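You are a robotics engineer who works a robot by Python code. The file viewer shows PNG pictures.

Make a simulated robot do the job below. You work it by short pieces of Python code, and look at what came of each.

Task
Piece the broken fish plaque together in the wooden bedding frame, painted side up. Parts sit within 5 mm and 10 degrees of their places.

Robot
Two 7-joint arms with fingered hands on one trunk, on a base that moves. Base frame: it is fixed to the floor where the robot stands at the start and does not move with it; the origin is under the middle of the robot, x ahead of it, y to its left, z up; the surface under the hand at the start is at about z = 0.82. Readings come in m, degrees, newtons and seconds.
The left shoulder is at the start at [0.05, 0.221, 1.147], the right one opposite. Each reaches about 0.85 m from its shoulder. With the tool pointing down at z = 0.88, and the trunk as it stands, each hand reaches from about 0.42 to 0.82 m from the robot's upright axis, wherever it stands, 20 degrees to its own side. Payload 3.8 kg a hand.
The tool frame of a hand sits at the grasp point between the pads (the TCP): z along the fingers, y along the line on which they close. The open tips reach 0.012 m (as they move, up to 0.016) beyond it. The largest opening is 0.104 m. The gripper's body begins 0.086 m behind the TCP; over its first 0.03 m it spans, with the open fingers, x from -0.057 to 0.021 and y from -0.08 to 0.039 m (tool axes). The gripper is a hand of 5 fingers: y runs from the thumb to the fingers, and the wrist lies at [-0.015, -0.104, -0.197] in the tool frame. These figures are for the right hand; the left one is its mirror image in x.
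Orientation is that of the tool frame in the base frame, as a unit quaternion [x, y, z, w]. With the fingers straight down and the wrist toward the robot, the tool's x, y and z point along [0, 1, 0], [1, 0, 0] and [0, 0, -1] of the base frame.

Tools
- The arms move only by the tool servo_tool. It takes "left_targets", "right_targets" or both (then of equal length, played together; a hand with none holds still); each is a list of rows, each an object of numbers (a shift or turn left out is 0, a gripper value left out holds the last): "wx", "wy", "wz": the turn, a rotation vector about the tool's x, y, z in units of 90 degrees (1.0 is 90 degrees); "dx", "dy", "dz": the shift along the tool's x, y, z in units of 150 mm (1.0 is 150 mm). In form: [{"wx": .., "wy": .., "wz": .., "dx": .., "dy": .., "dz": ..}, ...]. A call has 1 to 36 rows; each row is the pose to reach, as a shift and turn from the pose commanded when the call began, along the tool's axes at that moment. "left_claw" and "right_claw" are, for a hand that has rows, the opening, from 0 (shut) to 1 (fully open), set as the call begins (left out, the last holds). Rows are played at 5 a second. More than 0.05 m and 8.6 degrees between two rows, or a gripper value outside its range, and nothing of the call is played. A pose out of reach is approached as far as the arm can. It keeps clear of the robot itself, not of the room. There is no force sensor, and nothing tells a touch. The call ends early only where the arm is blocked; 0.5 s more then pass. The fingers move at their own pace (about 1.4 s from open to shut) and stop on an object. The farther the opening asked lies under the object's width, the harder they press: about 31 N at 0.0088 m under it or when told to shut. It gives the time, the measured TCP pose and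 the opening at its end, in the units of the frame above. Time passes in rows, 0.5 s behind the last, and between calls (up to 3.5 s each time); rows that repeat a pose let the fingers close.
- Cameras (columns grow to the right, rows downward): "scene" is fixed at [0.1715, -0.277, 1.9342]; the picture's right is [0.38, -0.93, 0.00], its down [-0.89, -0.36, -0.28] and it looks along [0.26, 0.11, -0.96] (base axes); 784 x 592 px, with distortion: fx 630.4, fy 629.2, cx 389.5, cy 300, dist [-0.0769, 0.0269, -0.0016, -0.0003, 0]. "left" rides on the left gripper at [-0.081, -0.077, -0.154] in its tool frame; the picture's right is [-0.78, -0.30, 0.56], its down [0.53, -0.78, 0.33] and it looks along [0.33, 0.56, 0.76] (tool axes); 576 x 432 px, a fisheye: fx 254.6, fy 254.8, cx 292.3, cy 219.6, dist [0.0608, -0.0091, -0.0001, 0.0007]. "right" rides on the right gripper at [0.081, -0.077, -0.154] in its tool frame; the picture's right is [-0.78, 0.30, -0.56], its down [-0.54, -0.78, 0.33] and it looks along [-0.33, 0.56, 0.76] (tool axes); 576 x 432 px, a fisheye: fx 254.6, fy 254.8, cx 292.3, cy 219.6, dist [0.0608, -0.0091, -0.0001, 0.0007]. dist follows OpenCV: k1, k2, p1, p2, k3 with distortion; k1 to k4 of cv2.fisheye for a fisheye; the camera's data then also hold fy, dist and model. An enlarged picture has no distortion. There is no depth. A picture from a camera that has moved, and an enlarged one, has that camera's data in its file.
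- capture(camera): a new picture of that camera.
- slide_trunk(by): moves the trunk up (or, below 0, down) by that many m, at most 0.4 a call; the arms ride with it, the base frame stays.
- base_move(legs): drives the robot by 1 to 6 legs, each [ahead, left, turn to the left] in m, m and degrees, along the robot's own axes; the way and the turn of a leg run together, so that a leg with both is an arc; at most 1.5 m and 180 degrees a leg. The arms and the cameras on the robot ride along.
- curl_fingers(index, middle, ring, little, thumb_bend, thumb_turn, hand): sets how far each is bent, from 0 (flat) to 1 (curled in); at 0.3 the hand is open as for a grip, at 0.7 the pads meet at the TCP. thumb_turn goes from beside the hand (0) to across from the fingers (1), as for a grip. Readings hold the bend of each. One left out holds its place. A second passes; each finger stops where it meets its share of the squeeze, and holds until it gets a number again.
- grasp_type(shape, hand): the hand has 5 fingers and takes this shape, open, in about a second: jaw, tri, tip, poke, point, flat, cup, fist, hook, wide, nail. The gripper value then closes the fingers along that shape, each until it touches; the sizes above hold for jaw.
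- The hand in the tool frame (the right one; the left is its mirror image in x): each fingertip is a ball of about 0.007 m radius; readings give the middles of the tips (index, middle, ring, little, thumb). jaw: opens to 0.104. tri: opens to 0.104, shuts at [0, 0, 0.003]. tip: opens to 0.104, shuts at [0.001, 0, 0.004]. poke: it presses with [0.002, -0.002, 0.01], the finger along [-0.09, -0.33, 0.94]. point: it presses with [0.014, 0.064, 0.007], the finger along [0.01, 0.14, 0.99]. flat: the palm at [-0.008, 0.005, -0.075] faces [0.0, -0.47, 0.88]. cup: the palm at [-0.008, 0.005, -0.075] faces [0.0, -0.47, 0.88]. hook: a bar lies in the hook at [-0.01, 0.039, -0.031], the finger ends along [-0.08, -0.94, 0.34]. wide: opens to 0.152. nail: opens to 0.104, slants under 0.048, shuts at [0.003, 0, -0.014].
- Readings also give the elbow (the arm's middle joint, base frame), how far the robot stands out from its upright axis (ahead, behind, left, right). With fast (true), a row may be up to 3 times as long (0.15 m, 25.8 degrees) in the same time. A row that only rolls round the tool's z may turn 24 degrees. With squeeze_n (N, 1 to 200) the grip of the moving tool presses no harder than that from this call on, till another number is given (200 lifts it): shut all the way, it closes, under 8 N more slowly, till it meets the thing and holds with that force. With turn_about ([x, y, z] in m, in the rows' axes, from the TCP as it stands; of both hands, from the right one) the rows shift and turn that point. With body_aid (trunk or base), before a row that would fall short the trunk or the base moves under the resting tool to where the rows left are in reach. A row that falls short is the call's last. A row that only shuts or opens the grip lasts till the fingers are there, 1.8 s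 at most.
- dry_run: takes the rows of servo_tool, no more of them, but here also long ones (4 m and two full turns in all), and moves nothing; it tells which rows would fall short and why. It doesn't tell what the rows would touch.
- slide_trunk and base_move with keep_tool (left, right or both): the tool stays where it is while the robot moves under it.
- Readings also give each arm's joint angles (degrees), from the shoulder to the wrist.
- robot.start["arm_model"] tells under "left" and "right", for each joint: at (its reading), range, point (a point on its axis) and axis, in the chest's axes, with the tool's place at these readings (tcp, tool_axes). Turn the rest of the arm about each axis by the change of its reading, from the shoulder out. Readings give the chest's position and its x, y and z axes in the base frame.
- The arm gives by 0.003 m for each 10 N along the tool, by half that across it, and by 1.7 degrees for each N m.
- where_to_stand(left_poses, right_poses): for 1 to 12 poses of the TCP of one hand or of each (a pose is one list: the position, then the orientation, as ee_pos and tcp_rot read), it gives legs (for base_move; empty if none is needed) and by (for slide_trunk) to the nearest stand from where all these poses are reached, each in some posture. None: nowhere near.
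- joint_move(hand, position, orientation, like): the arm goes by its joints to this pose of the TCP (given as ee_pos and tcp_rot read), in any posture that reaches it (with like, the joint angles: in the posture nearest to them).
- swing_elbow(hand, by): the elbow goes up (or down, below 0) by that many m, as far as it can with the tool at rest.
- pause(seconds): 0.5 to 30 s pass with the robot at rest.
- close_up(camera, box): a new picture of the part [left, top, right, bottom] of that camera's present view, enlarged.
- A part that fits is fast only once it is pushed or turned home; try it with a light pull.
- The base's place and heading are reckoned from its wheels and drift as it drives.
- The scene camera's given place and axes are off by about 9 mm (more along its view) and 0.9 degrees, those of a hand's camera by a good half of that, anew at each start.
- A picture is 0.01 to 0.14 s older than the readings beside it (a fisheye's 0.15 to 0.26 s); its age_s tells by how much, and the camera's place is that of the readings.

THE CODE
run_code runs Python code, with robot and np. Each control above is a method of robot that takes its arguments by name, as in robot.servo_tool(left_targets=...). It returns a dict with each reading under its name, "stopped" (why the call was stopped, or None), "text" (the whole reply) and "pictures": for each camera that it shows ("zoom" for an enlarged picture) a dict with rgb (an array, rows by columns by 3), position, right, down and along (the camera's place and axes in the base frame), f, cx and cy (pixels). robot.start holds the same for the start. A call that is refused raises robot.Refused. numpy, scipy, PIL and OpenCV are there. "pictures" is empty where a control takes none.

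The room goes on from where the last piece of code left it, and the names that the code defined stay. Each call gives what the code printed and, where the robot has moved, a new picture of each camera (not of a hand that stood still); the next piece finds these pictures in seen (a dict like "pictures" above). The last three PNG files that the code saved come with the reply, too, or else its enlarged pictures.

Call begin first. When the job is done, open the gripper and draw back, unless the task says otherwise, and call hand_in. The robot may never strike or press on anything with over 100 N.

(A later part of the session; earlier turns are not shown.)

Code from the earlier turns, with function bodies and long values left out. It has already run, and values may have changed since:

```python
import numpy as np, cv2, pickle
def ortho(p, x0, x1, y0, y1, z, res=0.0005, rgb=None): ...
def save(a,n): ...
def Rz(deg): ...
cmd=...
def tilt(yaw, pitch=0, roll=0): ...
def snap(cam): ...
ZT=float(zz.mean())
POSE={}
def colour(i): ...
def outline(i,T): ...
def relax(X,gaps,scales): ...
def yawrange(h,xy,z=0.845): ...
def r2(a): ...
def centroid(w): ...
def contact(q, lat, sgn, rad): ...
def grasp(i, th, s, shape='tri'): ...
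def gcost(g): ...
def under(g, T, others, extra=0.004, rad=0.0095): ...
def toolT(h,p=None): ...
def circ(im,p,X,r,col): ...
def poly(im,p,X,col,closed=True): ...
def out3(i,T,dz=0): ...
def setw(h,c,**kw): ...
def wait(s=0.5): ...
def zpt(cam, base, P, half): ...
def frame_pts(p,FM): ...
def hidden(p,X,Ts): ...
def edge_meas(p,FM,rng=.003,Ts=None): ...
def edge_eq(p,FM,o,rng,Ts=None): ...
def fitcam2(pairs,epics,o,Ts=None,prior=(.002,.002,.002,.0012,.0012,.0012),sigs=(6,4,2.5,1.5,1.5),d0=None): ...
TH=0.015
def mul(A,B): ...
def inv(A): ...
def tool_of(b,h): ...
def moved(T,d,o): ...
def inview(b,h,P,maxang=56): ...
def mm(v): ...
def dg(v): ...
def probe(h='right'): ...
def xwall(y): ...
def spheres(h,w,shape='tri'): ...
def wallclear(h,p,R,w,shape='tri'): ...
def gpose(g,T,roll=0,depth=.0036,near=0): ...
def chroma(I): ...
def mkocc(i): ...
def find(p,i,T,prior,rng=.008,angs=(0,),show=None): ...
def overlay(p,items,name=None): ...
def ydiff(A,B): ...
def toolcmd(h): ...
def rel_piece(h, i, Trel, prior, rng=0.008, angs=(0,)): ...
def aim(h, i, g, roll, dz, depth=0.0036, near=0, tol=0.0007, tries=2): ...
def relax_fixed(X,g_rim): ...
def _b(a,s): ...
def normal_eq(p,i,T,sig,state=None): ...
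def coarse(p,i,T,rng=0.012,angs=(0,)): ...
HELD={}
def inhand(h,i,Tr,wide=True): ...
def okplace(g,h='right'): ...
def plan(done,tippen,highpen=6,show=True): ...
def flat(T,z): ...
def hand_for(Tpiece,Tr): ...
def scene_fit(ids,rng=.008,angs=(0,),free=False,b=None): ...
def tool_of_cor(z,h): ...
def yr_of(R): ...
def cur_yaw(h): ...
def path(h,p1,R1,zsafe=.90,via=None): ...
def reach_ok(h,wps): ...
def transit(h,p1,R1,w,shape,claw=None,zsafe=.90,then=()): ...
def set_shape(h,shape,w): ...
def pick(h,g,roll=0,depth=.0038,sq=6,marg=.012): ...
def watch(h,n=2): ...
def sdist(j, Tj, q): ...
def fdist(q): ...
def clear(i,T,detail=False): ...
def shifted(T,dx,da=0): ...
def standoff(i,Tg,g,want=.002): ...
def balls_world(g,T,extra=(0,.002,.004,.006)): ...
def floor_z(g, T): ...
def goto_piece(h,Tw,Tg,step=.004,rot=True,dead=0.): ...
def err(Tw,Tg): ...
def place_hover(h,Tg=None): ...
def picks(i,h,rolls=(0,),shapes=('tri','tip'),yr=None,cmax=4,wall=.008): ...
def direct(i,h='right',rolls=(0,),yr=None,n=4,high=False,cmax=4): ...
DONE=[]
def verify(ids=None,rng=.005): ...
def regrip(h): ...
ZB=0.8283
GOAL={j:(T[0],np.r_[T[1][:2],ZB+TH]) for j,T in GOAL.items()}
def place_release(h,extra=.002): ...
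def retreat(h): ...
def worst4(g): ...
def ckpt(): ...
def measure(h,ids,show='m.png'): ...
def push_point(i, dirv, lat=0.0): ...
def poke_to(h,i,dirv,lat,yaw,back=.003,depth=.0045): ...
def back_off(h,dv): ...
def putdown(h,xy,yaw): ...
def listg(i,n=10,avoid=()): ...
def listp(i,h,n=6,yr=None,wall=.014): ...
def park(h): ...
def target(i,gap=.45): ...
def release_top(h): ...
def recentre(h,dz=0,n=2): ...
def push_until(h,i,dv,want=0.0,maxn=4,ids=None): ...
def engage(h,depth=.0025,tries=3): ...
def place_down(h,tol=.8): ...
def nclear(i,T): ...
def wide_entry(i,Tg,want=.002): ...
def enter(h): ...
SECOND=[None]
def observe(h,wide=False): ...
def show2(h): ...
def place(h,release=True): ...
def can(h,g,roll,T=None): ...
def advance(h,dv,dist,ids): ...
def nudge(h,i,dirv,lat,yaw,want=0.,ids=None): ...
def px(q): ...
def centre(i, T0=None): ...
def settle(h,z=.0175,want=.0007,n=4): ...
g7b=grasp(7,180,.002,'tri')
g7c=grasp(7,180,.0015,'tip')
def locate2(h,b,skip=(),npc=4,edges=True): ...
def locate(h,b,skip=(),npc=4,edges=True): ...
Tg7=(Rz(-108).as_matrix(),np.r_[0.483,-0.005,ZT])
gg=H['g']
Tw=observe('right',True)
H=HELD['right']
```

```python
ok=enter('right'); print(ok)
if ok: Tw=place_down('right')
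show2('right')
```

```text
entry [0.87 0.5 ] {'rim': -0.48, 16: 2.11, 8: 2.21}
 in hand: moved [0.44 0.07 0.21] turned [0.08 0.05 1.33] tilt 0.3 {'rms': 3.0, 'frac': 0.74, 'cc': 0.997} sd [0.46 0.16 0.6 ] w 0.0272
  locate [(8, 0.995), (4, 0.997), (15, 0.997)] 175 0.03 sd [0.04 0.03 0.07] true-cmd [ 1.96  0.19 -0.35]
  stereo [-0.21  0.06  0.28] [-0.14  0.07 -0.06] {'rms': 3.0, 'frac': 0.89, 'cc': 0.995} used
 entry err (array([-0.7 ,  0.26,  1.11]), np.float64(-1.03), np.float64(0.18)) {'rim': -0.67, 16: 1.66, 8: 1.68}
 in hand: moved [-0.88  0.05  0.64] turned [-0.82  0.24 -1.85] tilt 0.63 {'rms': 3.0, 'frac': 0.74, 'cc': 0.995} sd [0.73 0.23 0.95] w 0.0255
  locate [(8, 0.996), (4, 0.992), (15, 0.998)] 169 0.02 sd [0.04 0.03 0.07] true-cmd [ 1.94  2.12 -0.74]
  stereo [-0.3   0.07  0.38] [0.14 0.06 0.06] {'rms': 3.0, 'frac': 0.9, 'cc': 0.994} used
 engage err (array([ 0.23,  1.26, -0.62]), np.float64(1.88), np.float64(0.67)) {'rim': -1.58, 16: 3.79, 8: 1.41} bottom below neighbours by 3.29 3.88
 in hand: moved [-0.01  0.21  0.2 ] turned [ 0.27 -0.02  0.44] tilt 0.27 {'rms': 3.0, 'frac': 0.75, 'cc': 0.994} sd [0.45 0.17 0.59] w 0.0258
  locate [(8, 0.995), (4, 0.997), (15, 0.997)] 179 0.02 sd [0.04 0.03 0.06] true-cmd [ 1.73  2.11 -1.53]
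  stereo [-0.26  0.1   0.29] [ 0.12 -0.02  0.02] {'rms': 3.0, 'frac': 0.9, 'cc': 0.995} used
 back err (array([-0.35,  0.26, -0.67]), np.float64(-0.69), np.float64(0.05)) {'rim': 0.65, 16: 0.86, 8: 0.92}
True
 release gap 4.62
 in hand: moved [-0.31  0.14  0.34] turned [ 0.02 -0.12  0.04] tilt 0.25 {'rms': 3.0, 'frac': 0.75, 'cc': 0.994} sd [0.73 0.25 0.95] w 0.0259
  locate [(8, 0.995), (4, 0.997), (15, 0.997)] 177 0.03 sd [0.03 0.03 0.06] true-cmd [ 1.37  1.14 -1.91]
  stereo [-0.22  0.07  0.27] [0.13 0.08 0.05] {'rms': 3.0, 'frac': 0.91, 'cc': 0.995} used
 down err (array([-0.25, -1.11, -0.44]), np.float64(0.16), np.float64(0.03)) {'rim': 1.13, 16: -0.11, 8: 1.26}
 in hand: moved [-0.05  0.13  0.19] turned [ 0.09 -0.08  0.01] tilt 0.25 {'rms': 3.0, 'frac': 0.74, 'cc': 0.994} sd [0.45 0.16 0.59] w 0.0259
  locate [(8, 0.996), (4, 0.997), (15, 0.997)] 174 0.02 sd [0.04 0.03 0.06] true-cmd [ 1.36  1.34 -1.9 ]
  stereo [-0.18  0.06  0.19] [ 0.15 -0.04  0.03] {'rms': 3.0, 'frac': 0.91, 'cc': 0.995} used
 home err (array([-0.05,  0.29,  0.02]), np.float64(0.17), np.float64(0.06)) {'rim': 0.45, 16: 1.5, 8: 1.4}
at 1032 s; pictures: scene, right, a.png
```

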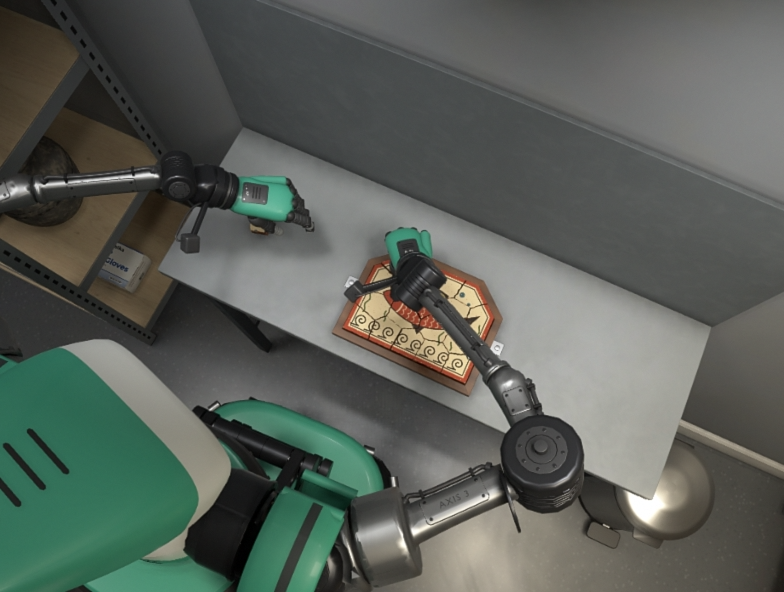

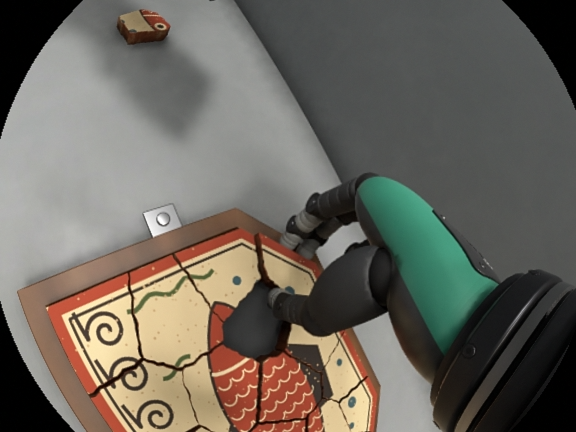

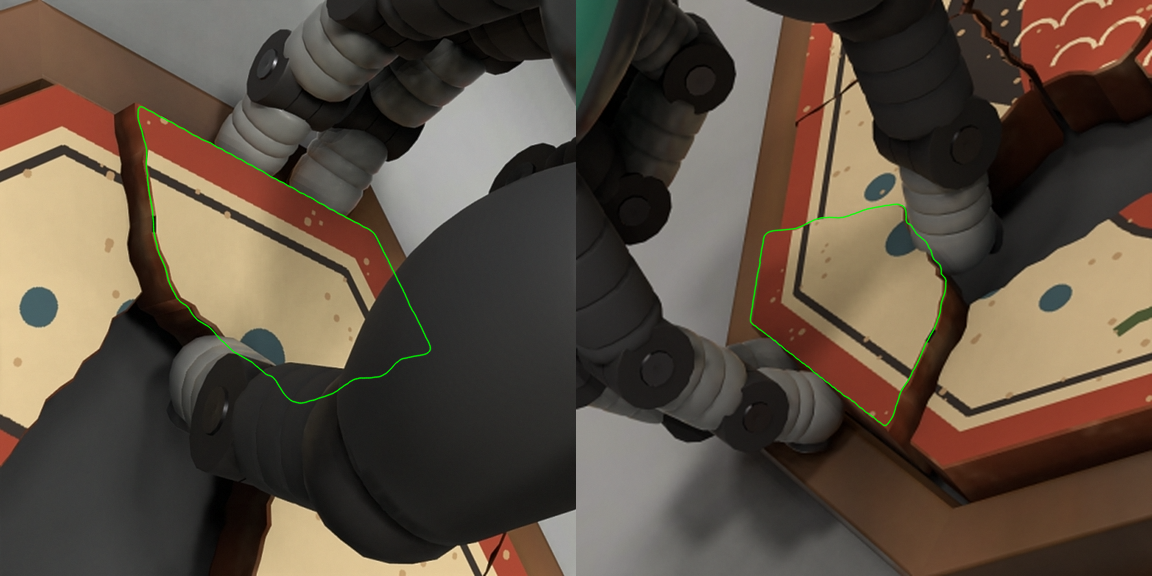

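```python
ok=place_release('right'); ckpt(); print(ok); SECOND[0]=None
if ok:
    park('right'); park('left'); r=verify([7,8,15,2,16,4,5]); ckpt()
    print(clear(5,GOAL[5],True)); Tc=centre(5); print(mm(Tc[1]-GOAL[5][1]),ydiff(Tc,GOAL[5]),clear(5,Tc,True))
    for j in (7,8,16,4): print(j,clear(j,POSE[j],True))
    res=.00015; X1,Y1=.56,-.085
    im=np.ascontiguousarray(ortho(zpt('scene',snap('scene'),np.array([.495,-.155,.8433]),.09),.43,X1,-.22,Y1,.8433,res))
    for j in DONE: cv2.polylines(im,[px(outline(j,POSE[j]))],True,(0,255,0),1)
    cv2.polylines(im,[px(outline(5,Tc))],True,(255,0,255),1); save(im,'lay.png')
```

```text
grip now th -179.7 s 1.9 [4, 3, 4] w 32.65 open to 36.89
 opened to 0.0378 of 0.0326
 released: off target (array([ 0.15, -0.12, -0.06]), np.float64(0.82), np.float64(0.17)) {'rms': 3.0, 'frac': 0.83, 'cc': 0.997} {'rim': 0.05, 16: 1.45, 8: 1.56}
True
  scene 7 moved [-0.14  0.04] -0.03 off goal [-0.13 -0.06] 0.69 0.998 0.95
  scene 8 moved [-0.  0.] 0.0 off goal [-1.1   0.07] -0.57 0.999 0.96
  scene 15 moved [ 0. -0.] -0.01 off goal [-0.52  0.34] 0.5 0.999 0.98
  scene 2 moved [-0.  0.] 0.0 off goal [-1.28  0.71] 0.11 0.998 0.95
  scene 16 moved [-0.  0.] -0.0 off goal [ 0.15 -0.49] -0.1 0.999 0.98
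  scene 4 moved [-0. -0.] 0.0 off goal [-0.2   0.13] -0.25 0.998 0.97
  scene 5 moved [-0.  0.] -0.0 off goal  170.26 0.999 0.97
{'rim': 29.28, 16: 1.4, 4: 0.74, 15: 1.68, 2: 1.62, 8: 1.04, 7: 0.94}
[0.01 0.04 0.  ] 0.47006286363719596 {'rim': 29.32, 16: 1.42, 4: 0.86, 15: 1.72, 2: 1.6, 8: 0.92, 7: 0.97}
7 {'rim': 0.2, 16: 1.41, 8: 1.43}
8 {'rim': -0.03, 15: 0.18, 7: 1.43}
16 {'rim': 0.37, 10: -0.47, 4: 1.01, 7: 1.42}
4 {'rim': 43.0, 16: 1.01, 10: 1.67, 17: 1.07, 6: 1.06, 2: 2.36}
at 1042 s; pictures: scene, right, left, put.png, lay.png
```

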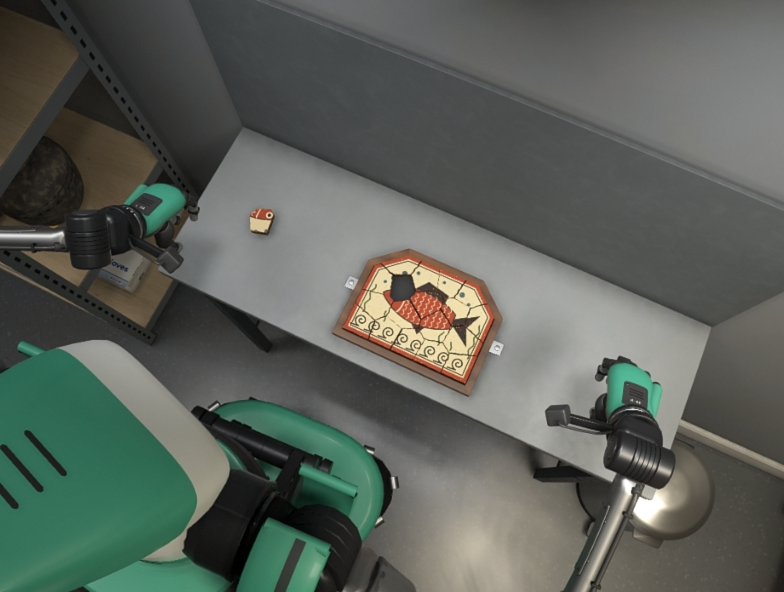

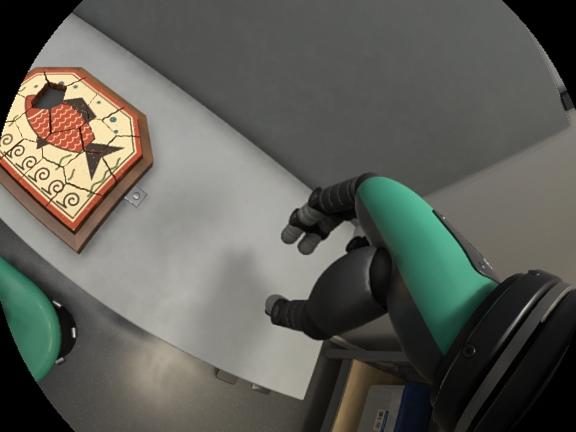

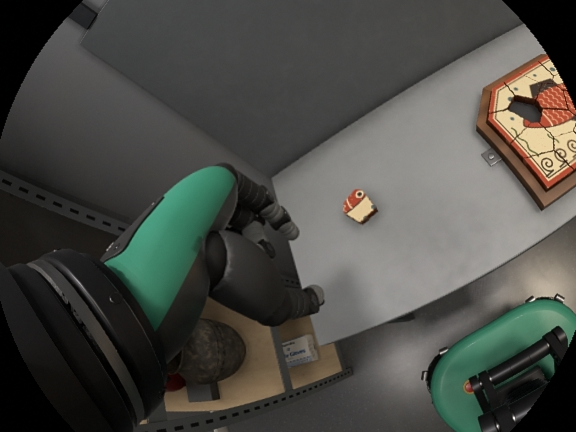

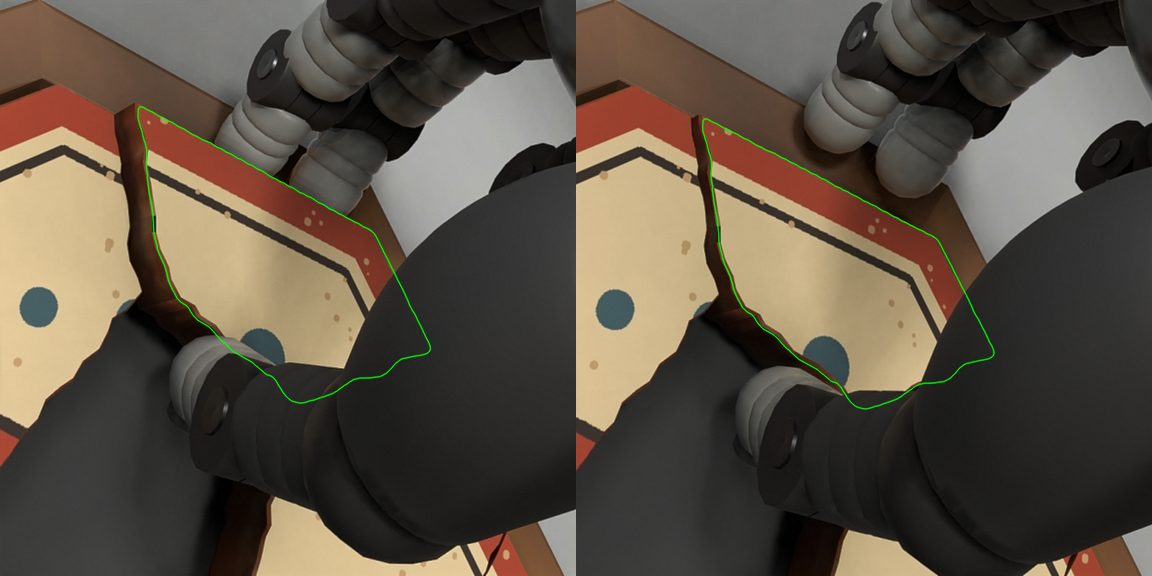

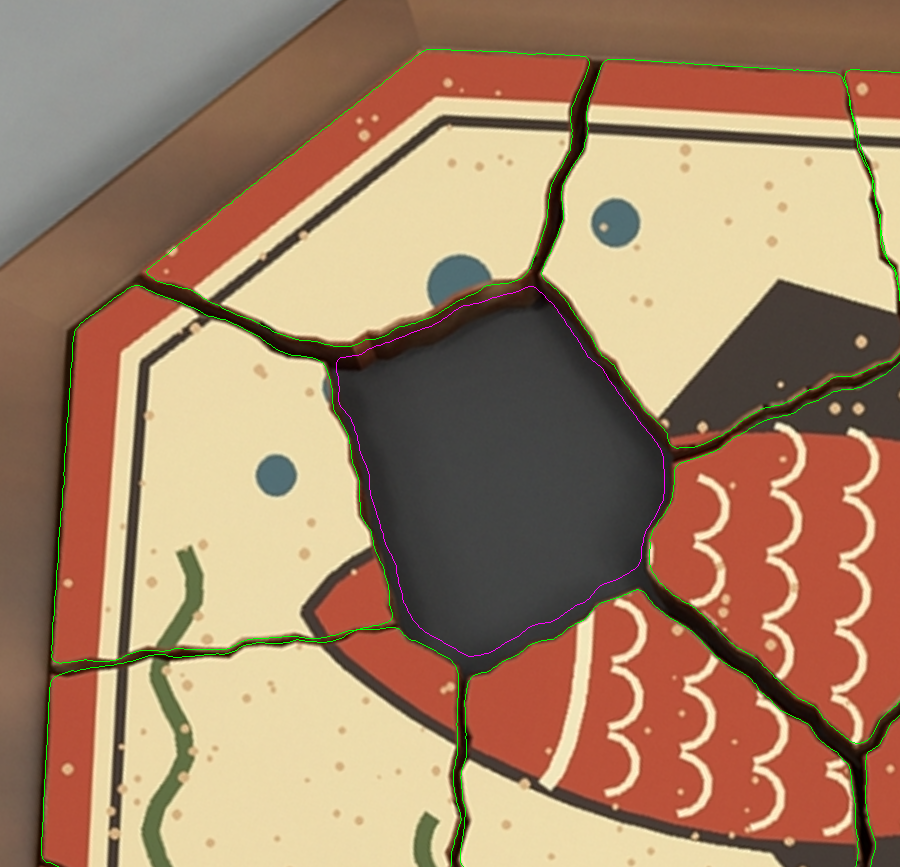

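```python
for dvv in ((0,-1),(-.15,-1),(-.3,-1)):
    print(dvv,[(round(l*1e3),round(push_point(4,dvv,l)[2]),round(float(min(sdist(k,POSE[k],np.array([push_point(4,dvv,l)[0]+push_point(4,dvv,l)[1]*e_ for e_ in(-.003,.002)])).min() for k in DONE if k!=4))*1e3,1)) for l in np.arange(-.006,.0061,.0015)])
```

```text
(0, -1) [(-6, -15, 2.7), (-5, -10, 4.2), (-3, -1, 5.6), (-2, 3, 7.0), (0, 8, 8.4), (1, 13, 9.7), (3, 18, 11.1), (4, 27, 11.5), (6, 30, 9.8)]
(-0.15, -1) [(-6, -1, 7.7), (-5, 4, 9.0), (-3, 8, 10.3), (-2, 13, 11.6), (0, 19, 10.8), (1, 24, 9.2), (3, 7, 7.7), (4, 0, 6.4), (6, 5, 5.2)]
(-0.3, -1) [(-6, 11, 11.9), (-5, 16, 10.5), (-3, 13, 8.9), (-2, -9, 7.5), (0, -8, 6.2), (1, 1, 5.1), (3, 9, 3.8), (4, 18, 2.7), (6, 28, 1.3)]
at 1042 s; pictures: none, as the robot has not moved
```

```python
dv=poke_to('left',4,(-.1,-1),-.0012,-25); advance('left',dv,.003,[4])
for k_ in range(5):
    c_=clear(5,GOAL[5],True); print(c_)
    if c_[4]>1.55: break
    advance('left',dv,.0008,[4])
back_off('left',dv); measure('left',[4,17,2]); ckpt()
Tc=centre(5); print(mm(Tc[1]-GOAL[5][1]),ydiff(Tc,GOAL[5]),clear(5,Tc,True))
```

```text
push 4 normal off by 11.2
 tips [[-0.0032, -0.0001, 0.0024], [0.0088, -0.0047, -0.0466], [0.0245, -0.0062, -0.0557], [0.0371, -0.0081, -0.0617], [-0.0069, -0.0022, -0.0405]]
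  seen 4 moved [-0.01  0.02] -0.05 off goal [-0.21  0.15] -0.31 0.997 {'rim': 43.02, 16: 1.03, 10: 1.7, 17: 1.07, 6: 1.08, 2: 2.32}
 true-cmd [-0.5   0.07 -1.07]
  seen 4 moved [-0.15  0.05] 0.01 off goal [-0.36  0.2 ] -0.3 0.997 {'rim': 43.17, 16: 1.11, 10: 1.85, 17: 1.02, 6: 1.14, 2: 2.19}
{'rim': 29.28, 16: 1.4, 4: 0.78, 15: 1.68, 2: 1.62, 8: 1.04, 7: 0.94}
  seen 4 moved [ 0.09 -0.04] -0.0 off goal [-0.27  0.17] -0.3 0.997 {'rim': 43.08, 16: 1.07, 10: 1.76, 17: 1.04, 6: 1.09, 2: 2.27}
{'rim': 29.28, 16: 1.4, 4: 0.74, 15: 1.68, 2: 1.62, 8: 1.04, 7: 0.94}
  seen 4 moved [ 0.06 -0.78] -0.19 off goal [-0.21 -0.61] -0.49 0.997 {'rim': 43.01, 16: 1.55, 10: 1.27, 17: 0.51, 6: 0.31, 2: 2.86}
{'rim': 29.28, 16: 1.4, 4: 1.32, 15: 1.68, 2: 1.62, 8: 1.04, 7: 0.94}
  seen 4 moved [-0.1   0.02] -0.0 off goal [-0.31 -0.59] -0.49 0.997 {'rim': 43.1, 16: 1.6, 10: 1.36, 17: 0.49, 6: 0.33, 2: 2.79}
{'rim': 29.28, 16: 1.4, 4: 1.36, 15: 1.68, 2: 1.62, 8: 1.04, 7: 0.94}
  seen 4 moved [-0.04 -0.93] 1.01 off goal [-0.36 -1.52] 0.52 0.997 {'rim': 42.96, 16: 1.84, 10: 0.74, 17: -0.28, 6: -0.52, 2: 3.48}
{'rim': 29.28, 16: 1.4, 4: 2.42, 15: 1.68, 2: 1.62, 8: 1.04, 7: 0.94}
  seen 4 moved [ 0.07 -0.02] -0.02 off goal [-0.29 -1.54] 0.51 0.997 {'rim': 42.89, 16: 1.81, 10: 0.69, 17: -0.27, 6: -0.52, 2: 3.55}
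  seen 17 moved [-0.06 -0.03] -0.24 off goal [ 0.04 -0.19] 0.49 0.997 {'rim': 44.1, 4: -0.18, 0: 0.48, 1: 0.96, 6: 1.92, 13: 0.83, 2: 1.67}
  seen 2 moved [-0.02  0.  ] -0.05 off goal [-1.3   0.71] 0.06 0.996 {'rim': 44.09, 4: 3.58, 17: 1.68, 13: 0.16, 12: 0.22, 15: 0.6}
[-0.32 -0.29  0.  ] -0.34548748586939837 {'rim': 29.65, 16: 1.45, 4: 1.96, 15: 1.54, 2: 1.28, 8: 1.4, 7: 1.31}
at 1060 s; pictures: scene, left, m.png
```

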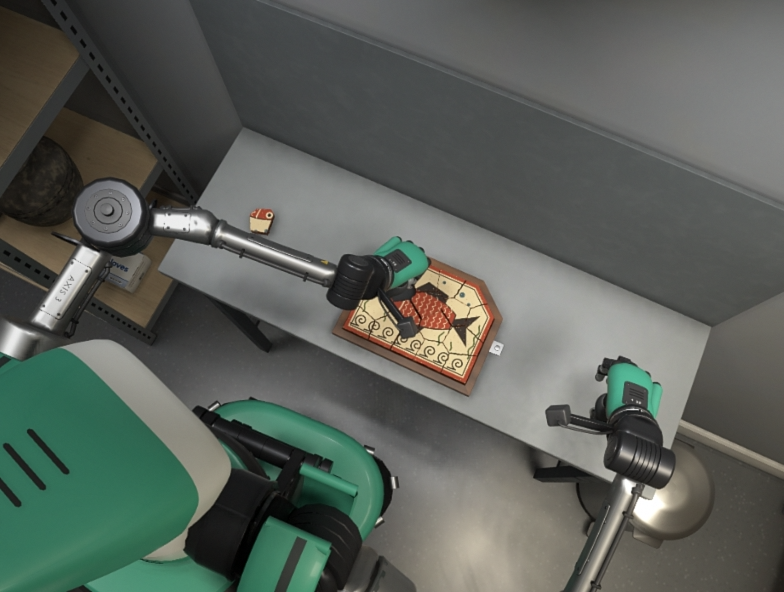

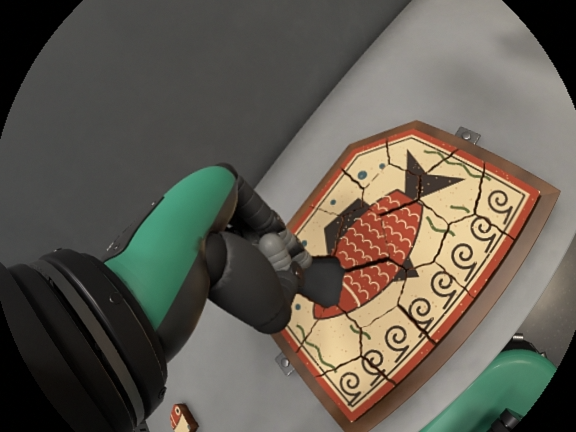

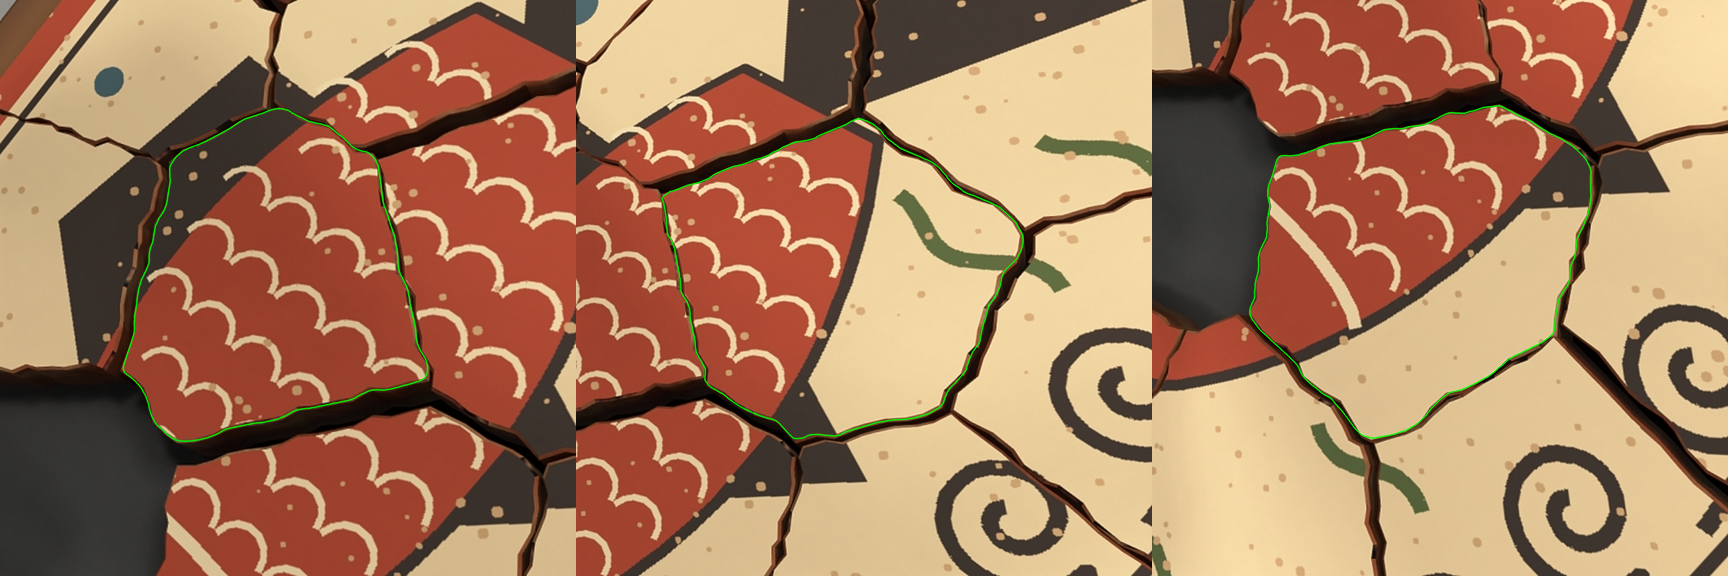

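```python
g5a=grasp(5,16,0,'tip'); g5b=grasp(5,192,0,'tri'); g5c=grasp(5,196,.0005,'tip')
print(g5a['ang'],worst4(g5a),g5b['ang'],worst4(g5b),can('left',g5a,0))
pick('left',g5a,0,depth=.0042,sq=5); regrip('left')
```

```text
[6, 3] 8.821591996140043 [-2, -3, -3] 9.171462887093222 True
pick 5 tip yaw 16 roll 0 wall 117.78
 aim dz 0.02 err [ 1.81  0.71 -0.32] yaw err -0.15 {'rms': 3.0, 'frac': 0.9, 'cc': 0.996}
 aim dz 0.02 err [ 0.17 -0.01  0.41] yaw err -0.14 {'rms': 3.0, 'frac': 0.91, 'cc': 0.997}
 aim dz 0 err [ 0.17 -0.11  0.95] yaw err -0.19 {'rms': 3.0, 'frac': 0.84, 'cc': 0.993}
 aim dz 0 err [ 0.3  -0.35 -0.25] yaw err -0.2 {'rms': 3.0, 'frac': 0.83, 'cc': 0.991}
 in hand: moved [ 0.48 -0.6  -0.38] turned [ 0.15  0.25 -0.2 ] tilt 0.29 {'rms': 3.0, 'frac': 0.79, 'cc': 0.995} sd [0.14 0.2  0.35] w 0.0434
 grip now th 15.8 s -0.5 [5, 4] w 47.66 open to 48.84
at 1075 s; pictures: scene, left, pick.png
```

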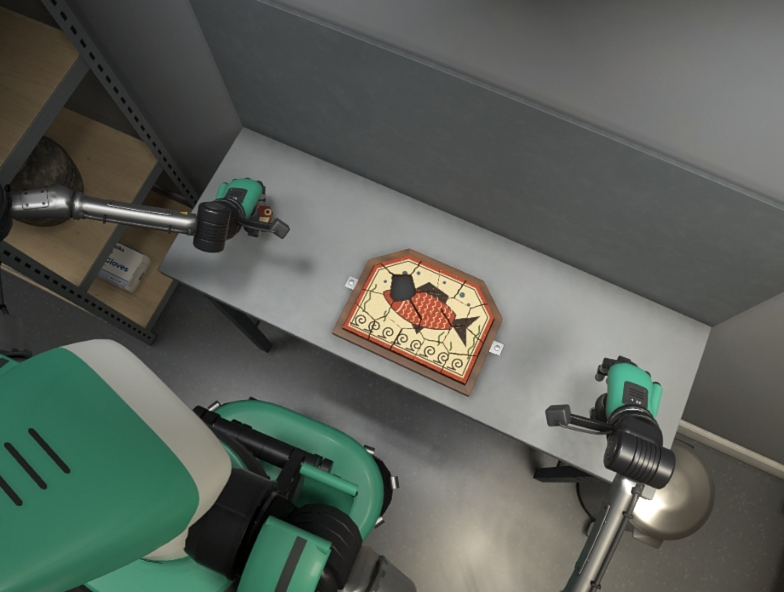

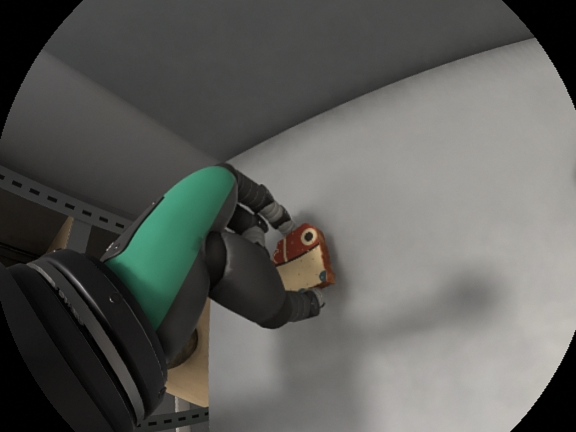

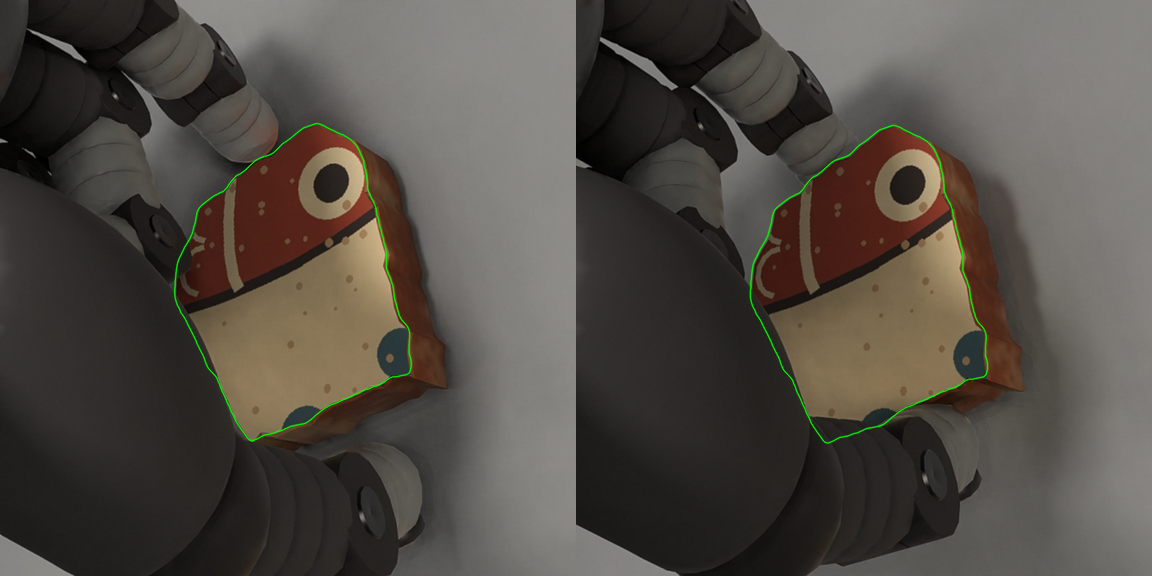

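```python
putdown('left',[0.485,-0.005],-120)
park('left'); r=verify([5,7,8,15,2,16,4,17,6,10,0]); ckpt()
Tc=centre(5); print(mm(Tc[1]-GOAL[5][1]),ydiff(Tc,GOAL[5]),clear(5,Tc,True))
print(can('right',g5b,0),can('right',g5b,0,Tc))
```

```text
grip now th 15.8 s -0.5 [5, 4] w 47.66 open to 48.84
 in hand: moved [-0.02 -0.08  0.13] turned [0.07 0.3  0.01] tilt 0.31 {'rms': 5.0, 'frac': 0.78, 'cc': 0.984} sd [0.17 0.35 0.58] w 0.0431
  locate [(15, 0.998), (9, 0.998), (12, 0.996)] 186 0.03 sd [0.05 0.13 0.14] true-cmd [-2.25  1.06 -1.68]
 grip now th 15.8 s -0.49 [5, 4] w 47.66 open to 49.01
  seen 5 moved [0.36 0.81] 0.44 off goal [ -4.3  156.19] 50.7 0.994 
  scene 5 moved [ 0.02 -0.06] -0.02 off goal  50.68 0.998 0.94
  scene 7 moved [ 0. -0.] 0.0 off goal [-0.13 -0.06] 0.69 0.998 0.95
  scene 8 moved [-0.  0.] 0.0 off goal [-1.11  0.07] -0.57 0.999 0.96
  scene 15 moved [-0. -0.] 0.0 off goal [-0.52  0.34] 0.5 0.999 0.98
  scene 2 moved [ 0.02 -0.  ] 0.05 off goal [-1.28  0.71] 0.11 0.998 0.95
  scene 16 moved [0. 0.] 0.0 off goal [ 0.15 -0.49] -0.1 0.999 0.98
  scene 4 moved [ 0.06 -0.03] 0.07 off goal [-0.23 -1.57] 0.57 0.998 0.97
  scene 17 moved [ 0.03 -0.07] 0.06 off goal [ 0.07 -0.26] 0.55 0.998 0.98
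  scene 6 moved [ 0.05 -0.55] -0.38 off goal [ 1.8  -0.03] -0.42 0.998 0.95
  scene 10 moved [-0. -0.] 0.0 off goal [0.71 0.96] 0.14 0.999 0.99
  scene 0 moved [-0.01 -0.  ] -0.01 off goal [0.42 0.21] -0.45 0.998 0.93
[-0.33 -0.28  0.  ] -0.47408765338155945 {'rim': 29.64, 16: 1.47, 4: 1.96, 15: 1.52, 2: 1.26, 8: 1.41, 7: 1.3}
True True
at 1090 s; pictures: scene, left, m.png
```

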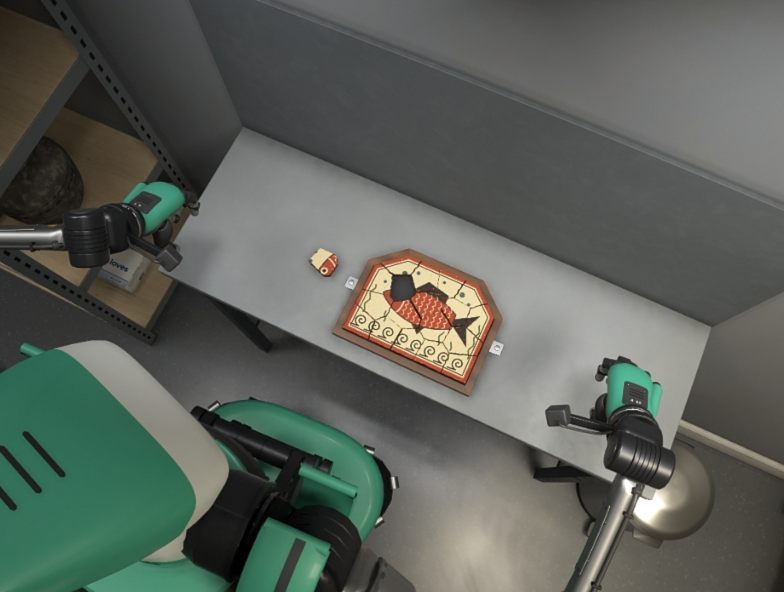

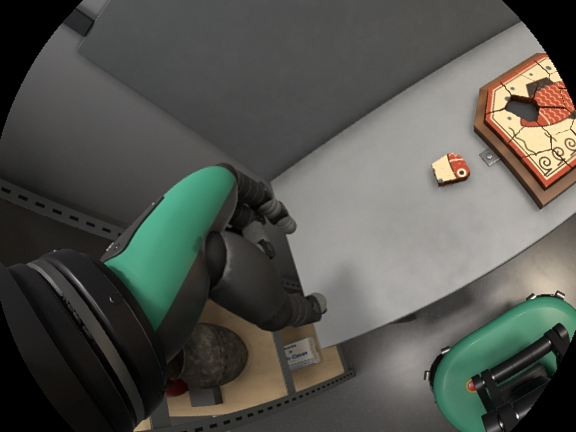

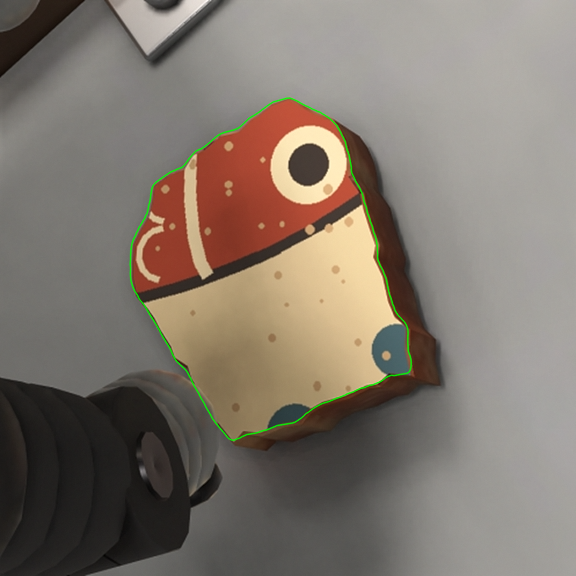

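```python
pick('right',g5b,0,depth=.0031,sq=6); regrip('right')
wait(2); Tr_,inf_,z_,T_,b_=inhand('right',5,HELD['right']['Tr']); HELD['right']['Tr']=Tr_
```

```text
pick 5 tri yaw 72 roll 0 wall 129.77
 aim dz 0.02 err [1.21 1.25 0.18] yaw err 0.04 {'rms': 3.0, 'frac': 0.81, 'cc': 0.995}
 aim dz 0 err [2.45 0.65 0.54] yaw err 0.01 {'rms': 3.9, 'frac': 0.79, 'cc': 0.993}
 aim dz 0 err [0.38 0.95 0.31] yaw err 0.04 {'rms': 4.1, 'frac': 0.76, 'cc': 0.992}
 aim dz 0 err [-0.82  0.41 -0.16] yaw err 0.03 {'rms': 4.5, 'frac': 0.75, 'cc': 0.988}
 in hand: moved [ 0.09 -1.7  -0.37] turned [ 1.09 -0.5   1.38] tilt 1.2 {'rms': 4.4, 'frac': 0.69, 'cc': 0.987} sd [0.33 0.13 0.48] w 0.0424
 grip now th -166.6 s -0.05 [-2, -7, -5] w 47.9 open to 51.3
 in hand: moved [-0.56  0.08  0.03] turned [-0.1  -0.01 -1.26] tilt 1.11 {'rms': 4.2, 'frac': 0.68, 'cc': 0.988} sd [0.32 0.13 0.47] w 0.0418
at 1106 s; pictures: scene, right, pick.png
```

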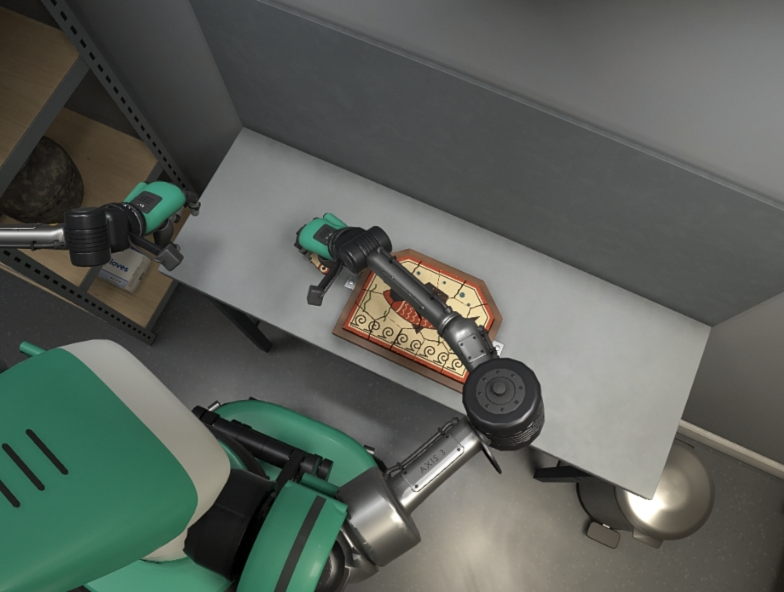

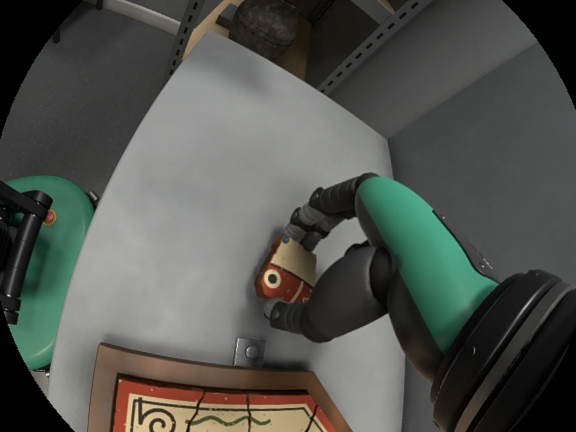

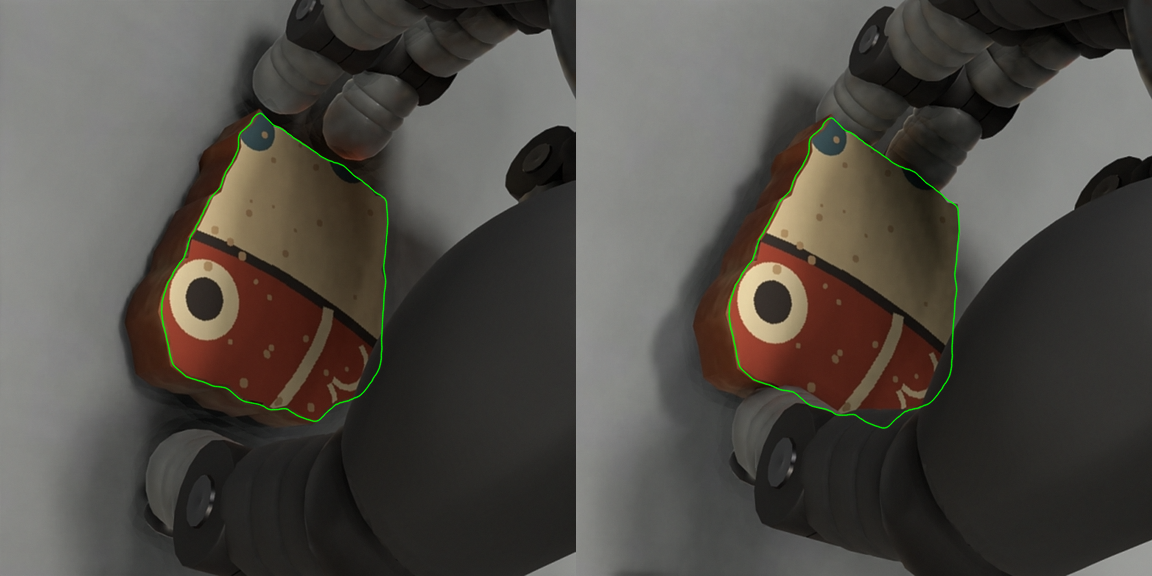

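```python
regrip('right'); place_hover('right',Tc)
transit('left',np.array([0.49,0.03,0.94]),tilt(-70,15,0),.07,'tip',zsafe=.94)
SECOND[0]='left'
Tw=observe('right',True); H=HELD['right']; print(err(Tw,shifted(H['To'],[0,0,.019])),clear(5,Tw,True),'release top',mm(release_top('right')-ZB-TH)); show2('right')
```

```text
grip now th -167.9 s 0.5 [-1, -6, -3] w 47.99 open to 51.35
target [-0.33 -0.28  0.  ] -0.47 {'rim': 29.64, 16: 1.47, 4: 1.96, 15: 1.52, 2: 1.26, 8: 1.41, 7: 1.3} standoff [0. 0.] {'rim': 29.64, 16: 1.47, 4: 1.96, 15: 1.52, 2: 1.26, 8: 1.41, 7: 1.3} fingers over 2 843.3
 in hand: moved [-0.31  0.02  0.39] turned [-0.48  0.85  0.72] tilt 0.98 {'rms': 3.0, 'frac': 0.81, 'cc': 0.996} sd [0.2  0.11 0.31] w 0.0427
  locate [(7, 0.411), (8, 0.996), (2, 0.973)] 384 0.05 sd [0.03 0.03 0.05] true-cmd [ 0.34  0.36 -1.75]
 hover err (array([ 0.48,  0.09, -2.16]), np.float64(-0.72), np.float64(1.42)) {'rim': 29.1, 16: 1.15, 4: 2.22, 15: 1.74, 2: 1.72, 8: 1.47, 7: 0.63}
 in hand: moved [ 0.24 -0.3  -0.33] turned [-0.85 -1.19 -0.76] tilt 1.62 {'rms': 3.0, 'frac': 0.8, 'cc': 0.995} sd [0.19 0.11 0.29] w 0.0433
  locate [(7, 0.443), (8, 0.996), (2, 0.974)] 394 0.04 sd [0.03 0.03 0.05] true-cmd [ 0.86  1.09 -1.75]
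 hover err (array([0.16, 0.88, 0.35]), np.float64(0.58), np.float64(1.67)) {'rim': 29.06, 16: 1.92, 4: 2.85, 15: 1.22, 2: 1.93, 8: 0.45, 7: 0.87}
 in hand: moved [-0.02  0.01  0.04] turned [-0.04 -0.06  0.03] tilt 0.06 {'rms': 3.0, 'frac': 0.81, 'cc': 0.995} sd [0.18 0.1  0.29] w 0.0433
  locate [(7, 0.362), (8, 0.996), (2, 0.972)] 387 0.03 sd [0.04 0.03 0.05] true-cmd [ 0.47  0.32 -1.76]
 hover err (array([-0.34, -0.81, -0.07]), np.float64(0.02), np.float64(0.19)) {'rim': 30.41, 16: 0.97, 4: 1.09, 15: 1.6, 2: 0.42, 8: 2.11, 7: 1.83}
 hover not settled
 in hand: moved [-0.29  0.37  0.47] turned [0.97 0.37 0.01] tilt 1.24 {'rms': 3.0, 'frac': 0.8, 'cc': 0.995} sd [0.2  0.11 0.32] w 0.042
  locate [(7, 0.425), (8, 0.997), (2, 0.977)] 387 0.03 sd [0.03 0.03 0.05] true-cmd [ 1.38  0.91 -1.97]
  stereo [-0.04  0.03  0.11] [ 0.15 -0.01  0.03] {'rms': 3.0, 'frac': 0.84, 'cc': 0.995} used
(array([ 1.32,  0.49, -0.58]), np.float64(0.07), np.float64(0.88)) {'rim': 28.3, 16: 0.78, 4: 3.06, 15: 2.38, 2: 2.5, 8: 0.99, 7: -0.12} release top 12.57
at 1116 s; pictures: scene, right, left, a.png
```

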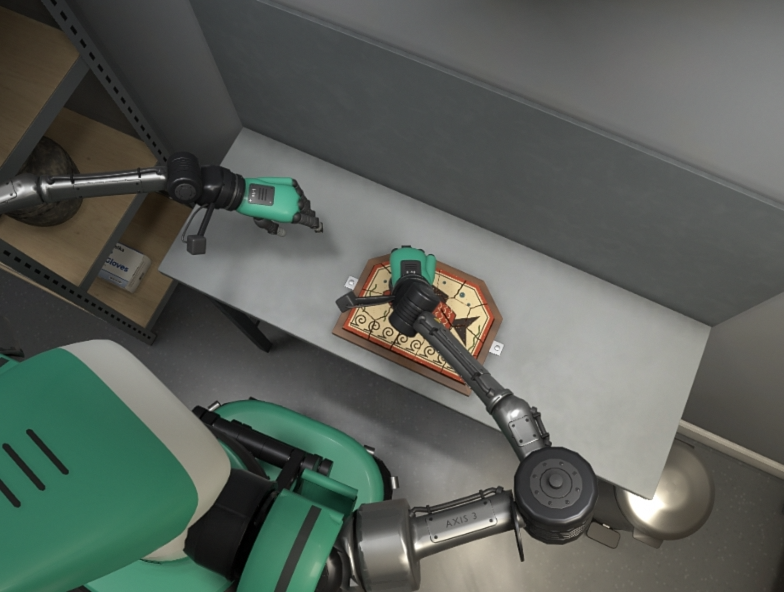

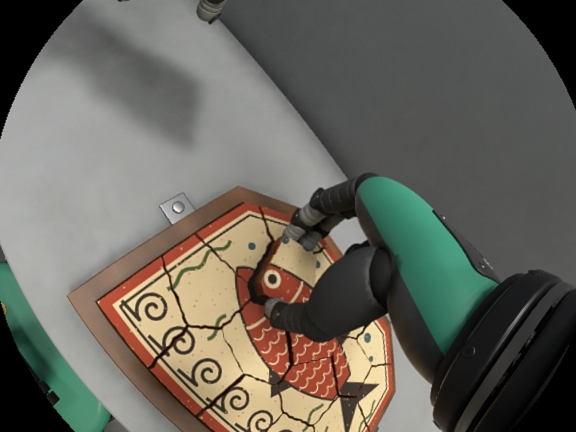

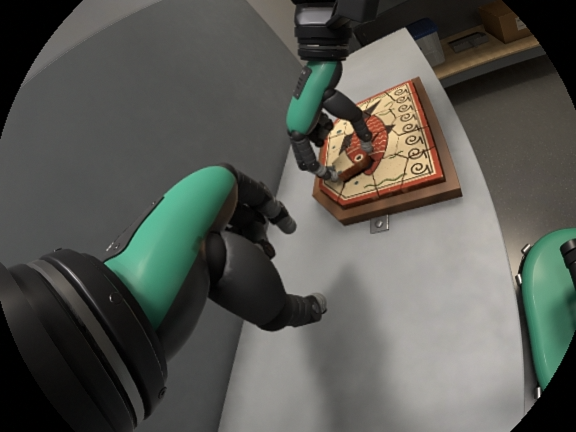

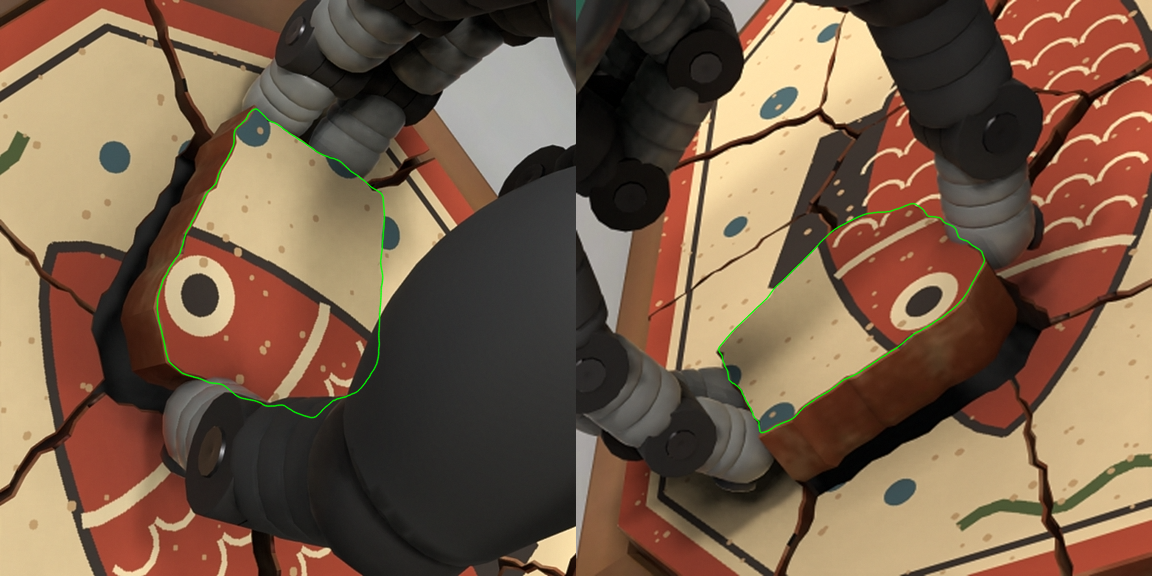

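```python
s_=settle('right',z=.0172,want=.0005,n=3); print(s_)
if s_: print(engage('right',.0035))
show2('right')
```

```text
in hand: moved [-0.07 -0.06  0.07] turned [-0.23  0.59  0.46] tilt 0.74 {'rms': 3.0, 'frac': 0.8, 'cc': 0.995} sd [0.2  0.11 0.32] w 0.0421
  locate [(7, 0.389), (8, 0.996), (2, 0.967)] 387 0.05 sd [0.03 0.03 0.05] true-cmd [ 0.54  1.6  -1.75]
  stereo [ 0.07 -0.04 -0.12] [ 0.09 -0.02  0.02] {'rms': 3.0, 'frac': 0.85, 'cc': 0.996} used
 hover (array([-0.83,  0.57,  0.01]), np.float64(-0.37), np.float64(1.11)) {'rim': 29.88, 16: 2.35, 4: 2.03, 15: 0.46, 2: 1.12, 8: 0.81, 7: 1.76}
 in hand: moved [ 0.1  -0.07 -0.17] turned [ 0.07 -0.04  0.02] tilt 0.37 {'rms': 3.0, 'frac': 0.8, 'cc': 0.995} sd [0.2  0.12 0.31] w 0.0421
  locate [(7, 0.388), (8, 0.997), (2, 0.975)] 395 0.04 sd [0.03 0.03 0.05] true-cmd [ 1.31  2.04 -1.13]
  stereo [ 0.02 -0.    0.04] [0.12 0.02 0.02] {'rms': 3.0, 'frac': 0.84, 'cc': 0.994} used
 hover (array([0.69, 0.53, 0.86]), np.float64(0.15), np.float64(0.15)) {'rim': 28.79, 16: 1.3, 4: 2.78, 15: 1.81, 2: 2.08, 8: 0.84, 7: 0.5}
 in hand: moved [ 0.01 -0.02  0.04] turned [ 0.03 -0.12  0.02] tilt 0.23 {'rms': 3.0, 'frac': 0.8, 'cc': 0.996} sd [0.2  0.12 0.31] w 0.0421
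  locate [(7, 0.396), (8, 0.996), (2, 0.975)] 392 0.03 sd [0.03 0.03 0.05] true-cmd [ 1.72  1.66 -1.42]
  stereo [ 0.1  -0.05 -0.12] [ 0.09 -0.03  0.02] {'rms': 3.0, 'frac': 0.83, 'cc': 0.996} used
 hover (array([ 0.48, -0.43, -0.45]), np.float64(0.12), np.float64(0.17)) {'rim': 29.54, 16: 0.84, 4: 1.83, 15: 2.16, 2: 1.26, 8: 1.81, 7: 0.98}
True
 in hand: moved [-0.07 -0.05 -0.11] turned [ 0.04 -0.08 -0.24] tilt 0.07 {'rms': 3.0, 'frac': 0.81, 'cc': 0.995} sd [0.2  0.12 0.31] w 0.0421
  locate [(7, 0.386), (8, 0.996), (2, 0.968)] 387 0.04 sd [0.03 0.03 0.05] true-cmd [ 1.48  1.94 -0.11]
  stereo [ 0.04 -0.01  0.01] [0.07 0.01 0.02] {'rms': 3.0, 'frac': 0.83, 'cc': 0.994} used
 engage err (array([-0.23,  0.21,  1.42]), np.float64(-0.14), np.float64(0.38)) {'rim': 29.67, 16: 1.78, 4: 2.01, 15: 1.18, 2: 1.23, 8: 1.24, 7: 1.41} bottom below neighbours by 0.98 1.29
True
at 1121 s; pictures: scene, right, a.png
```

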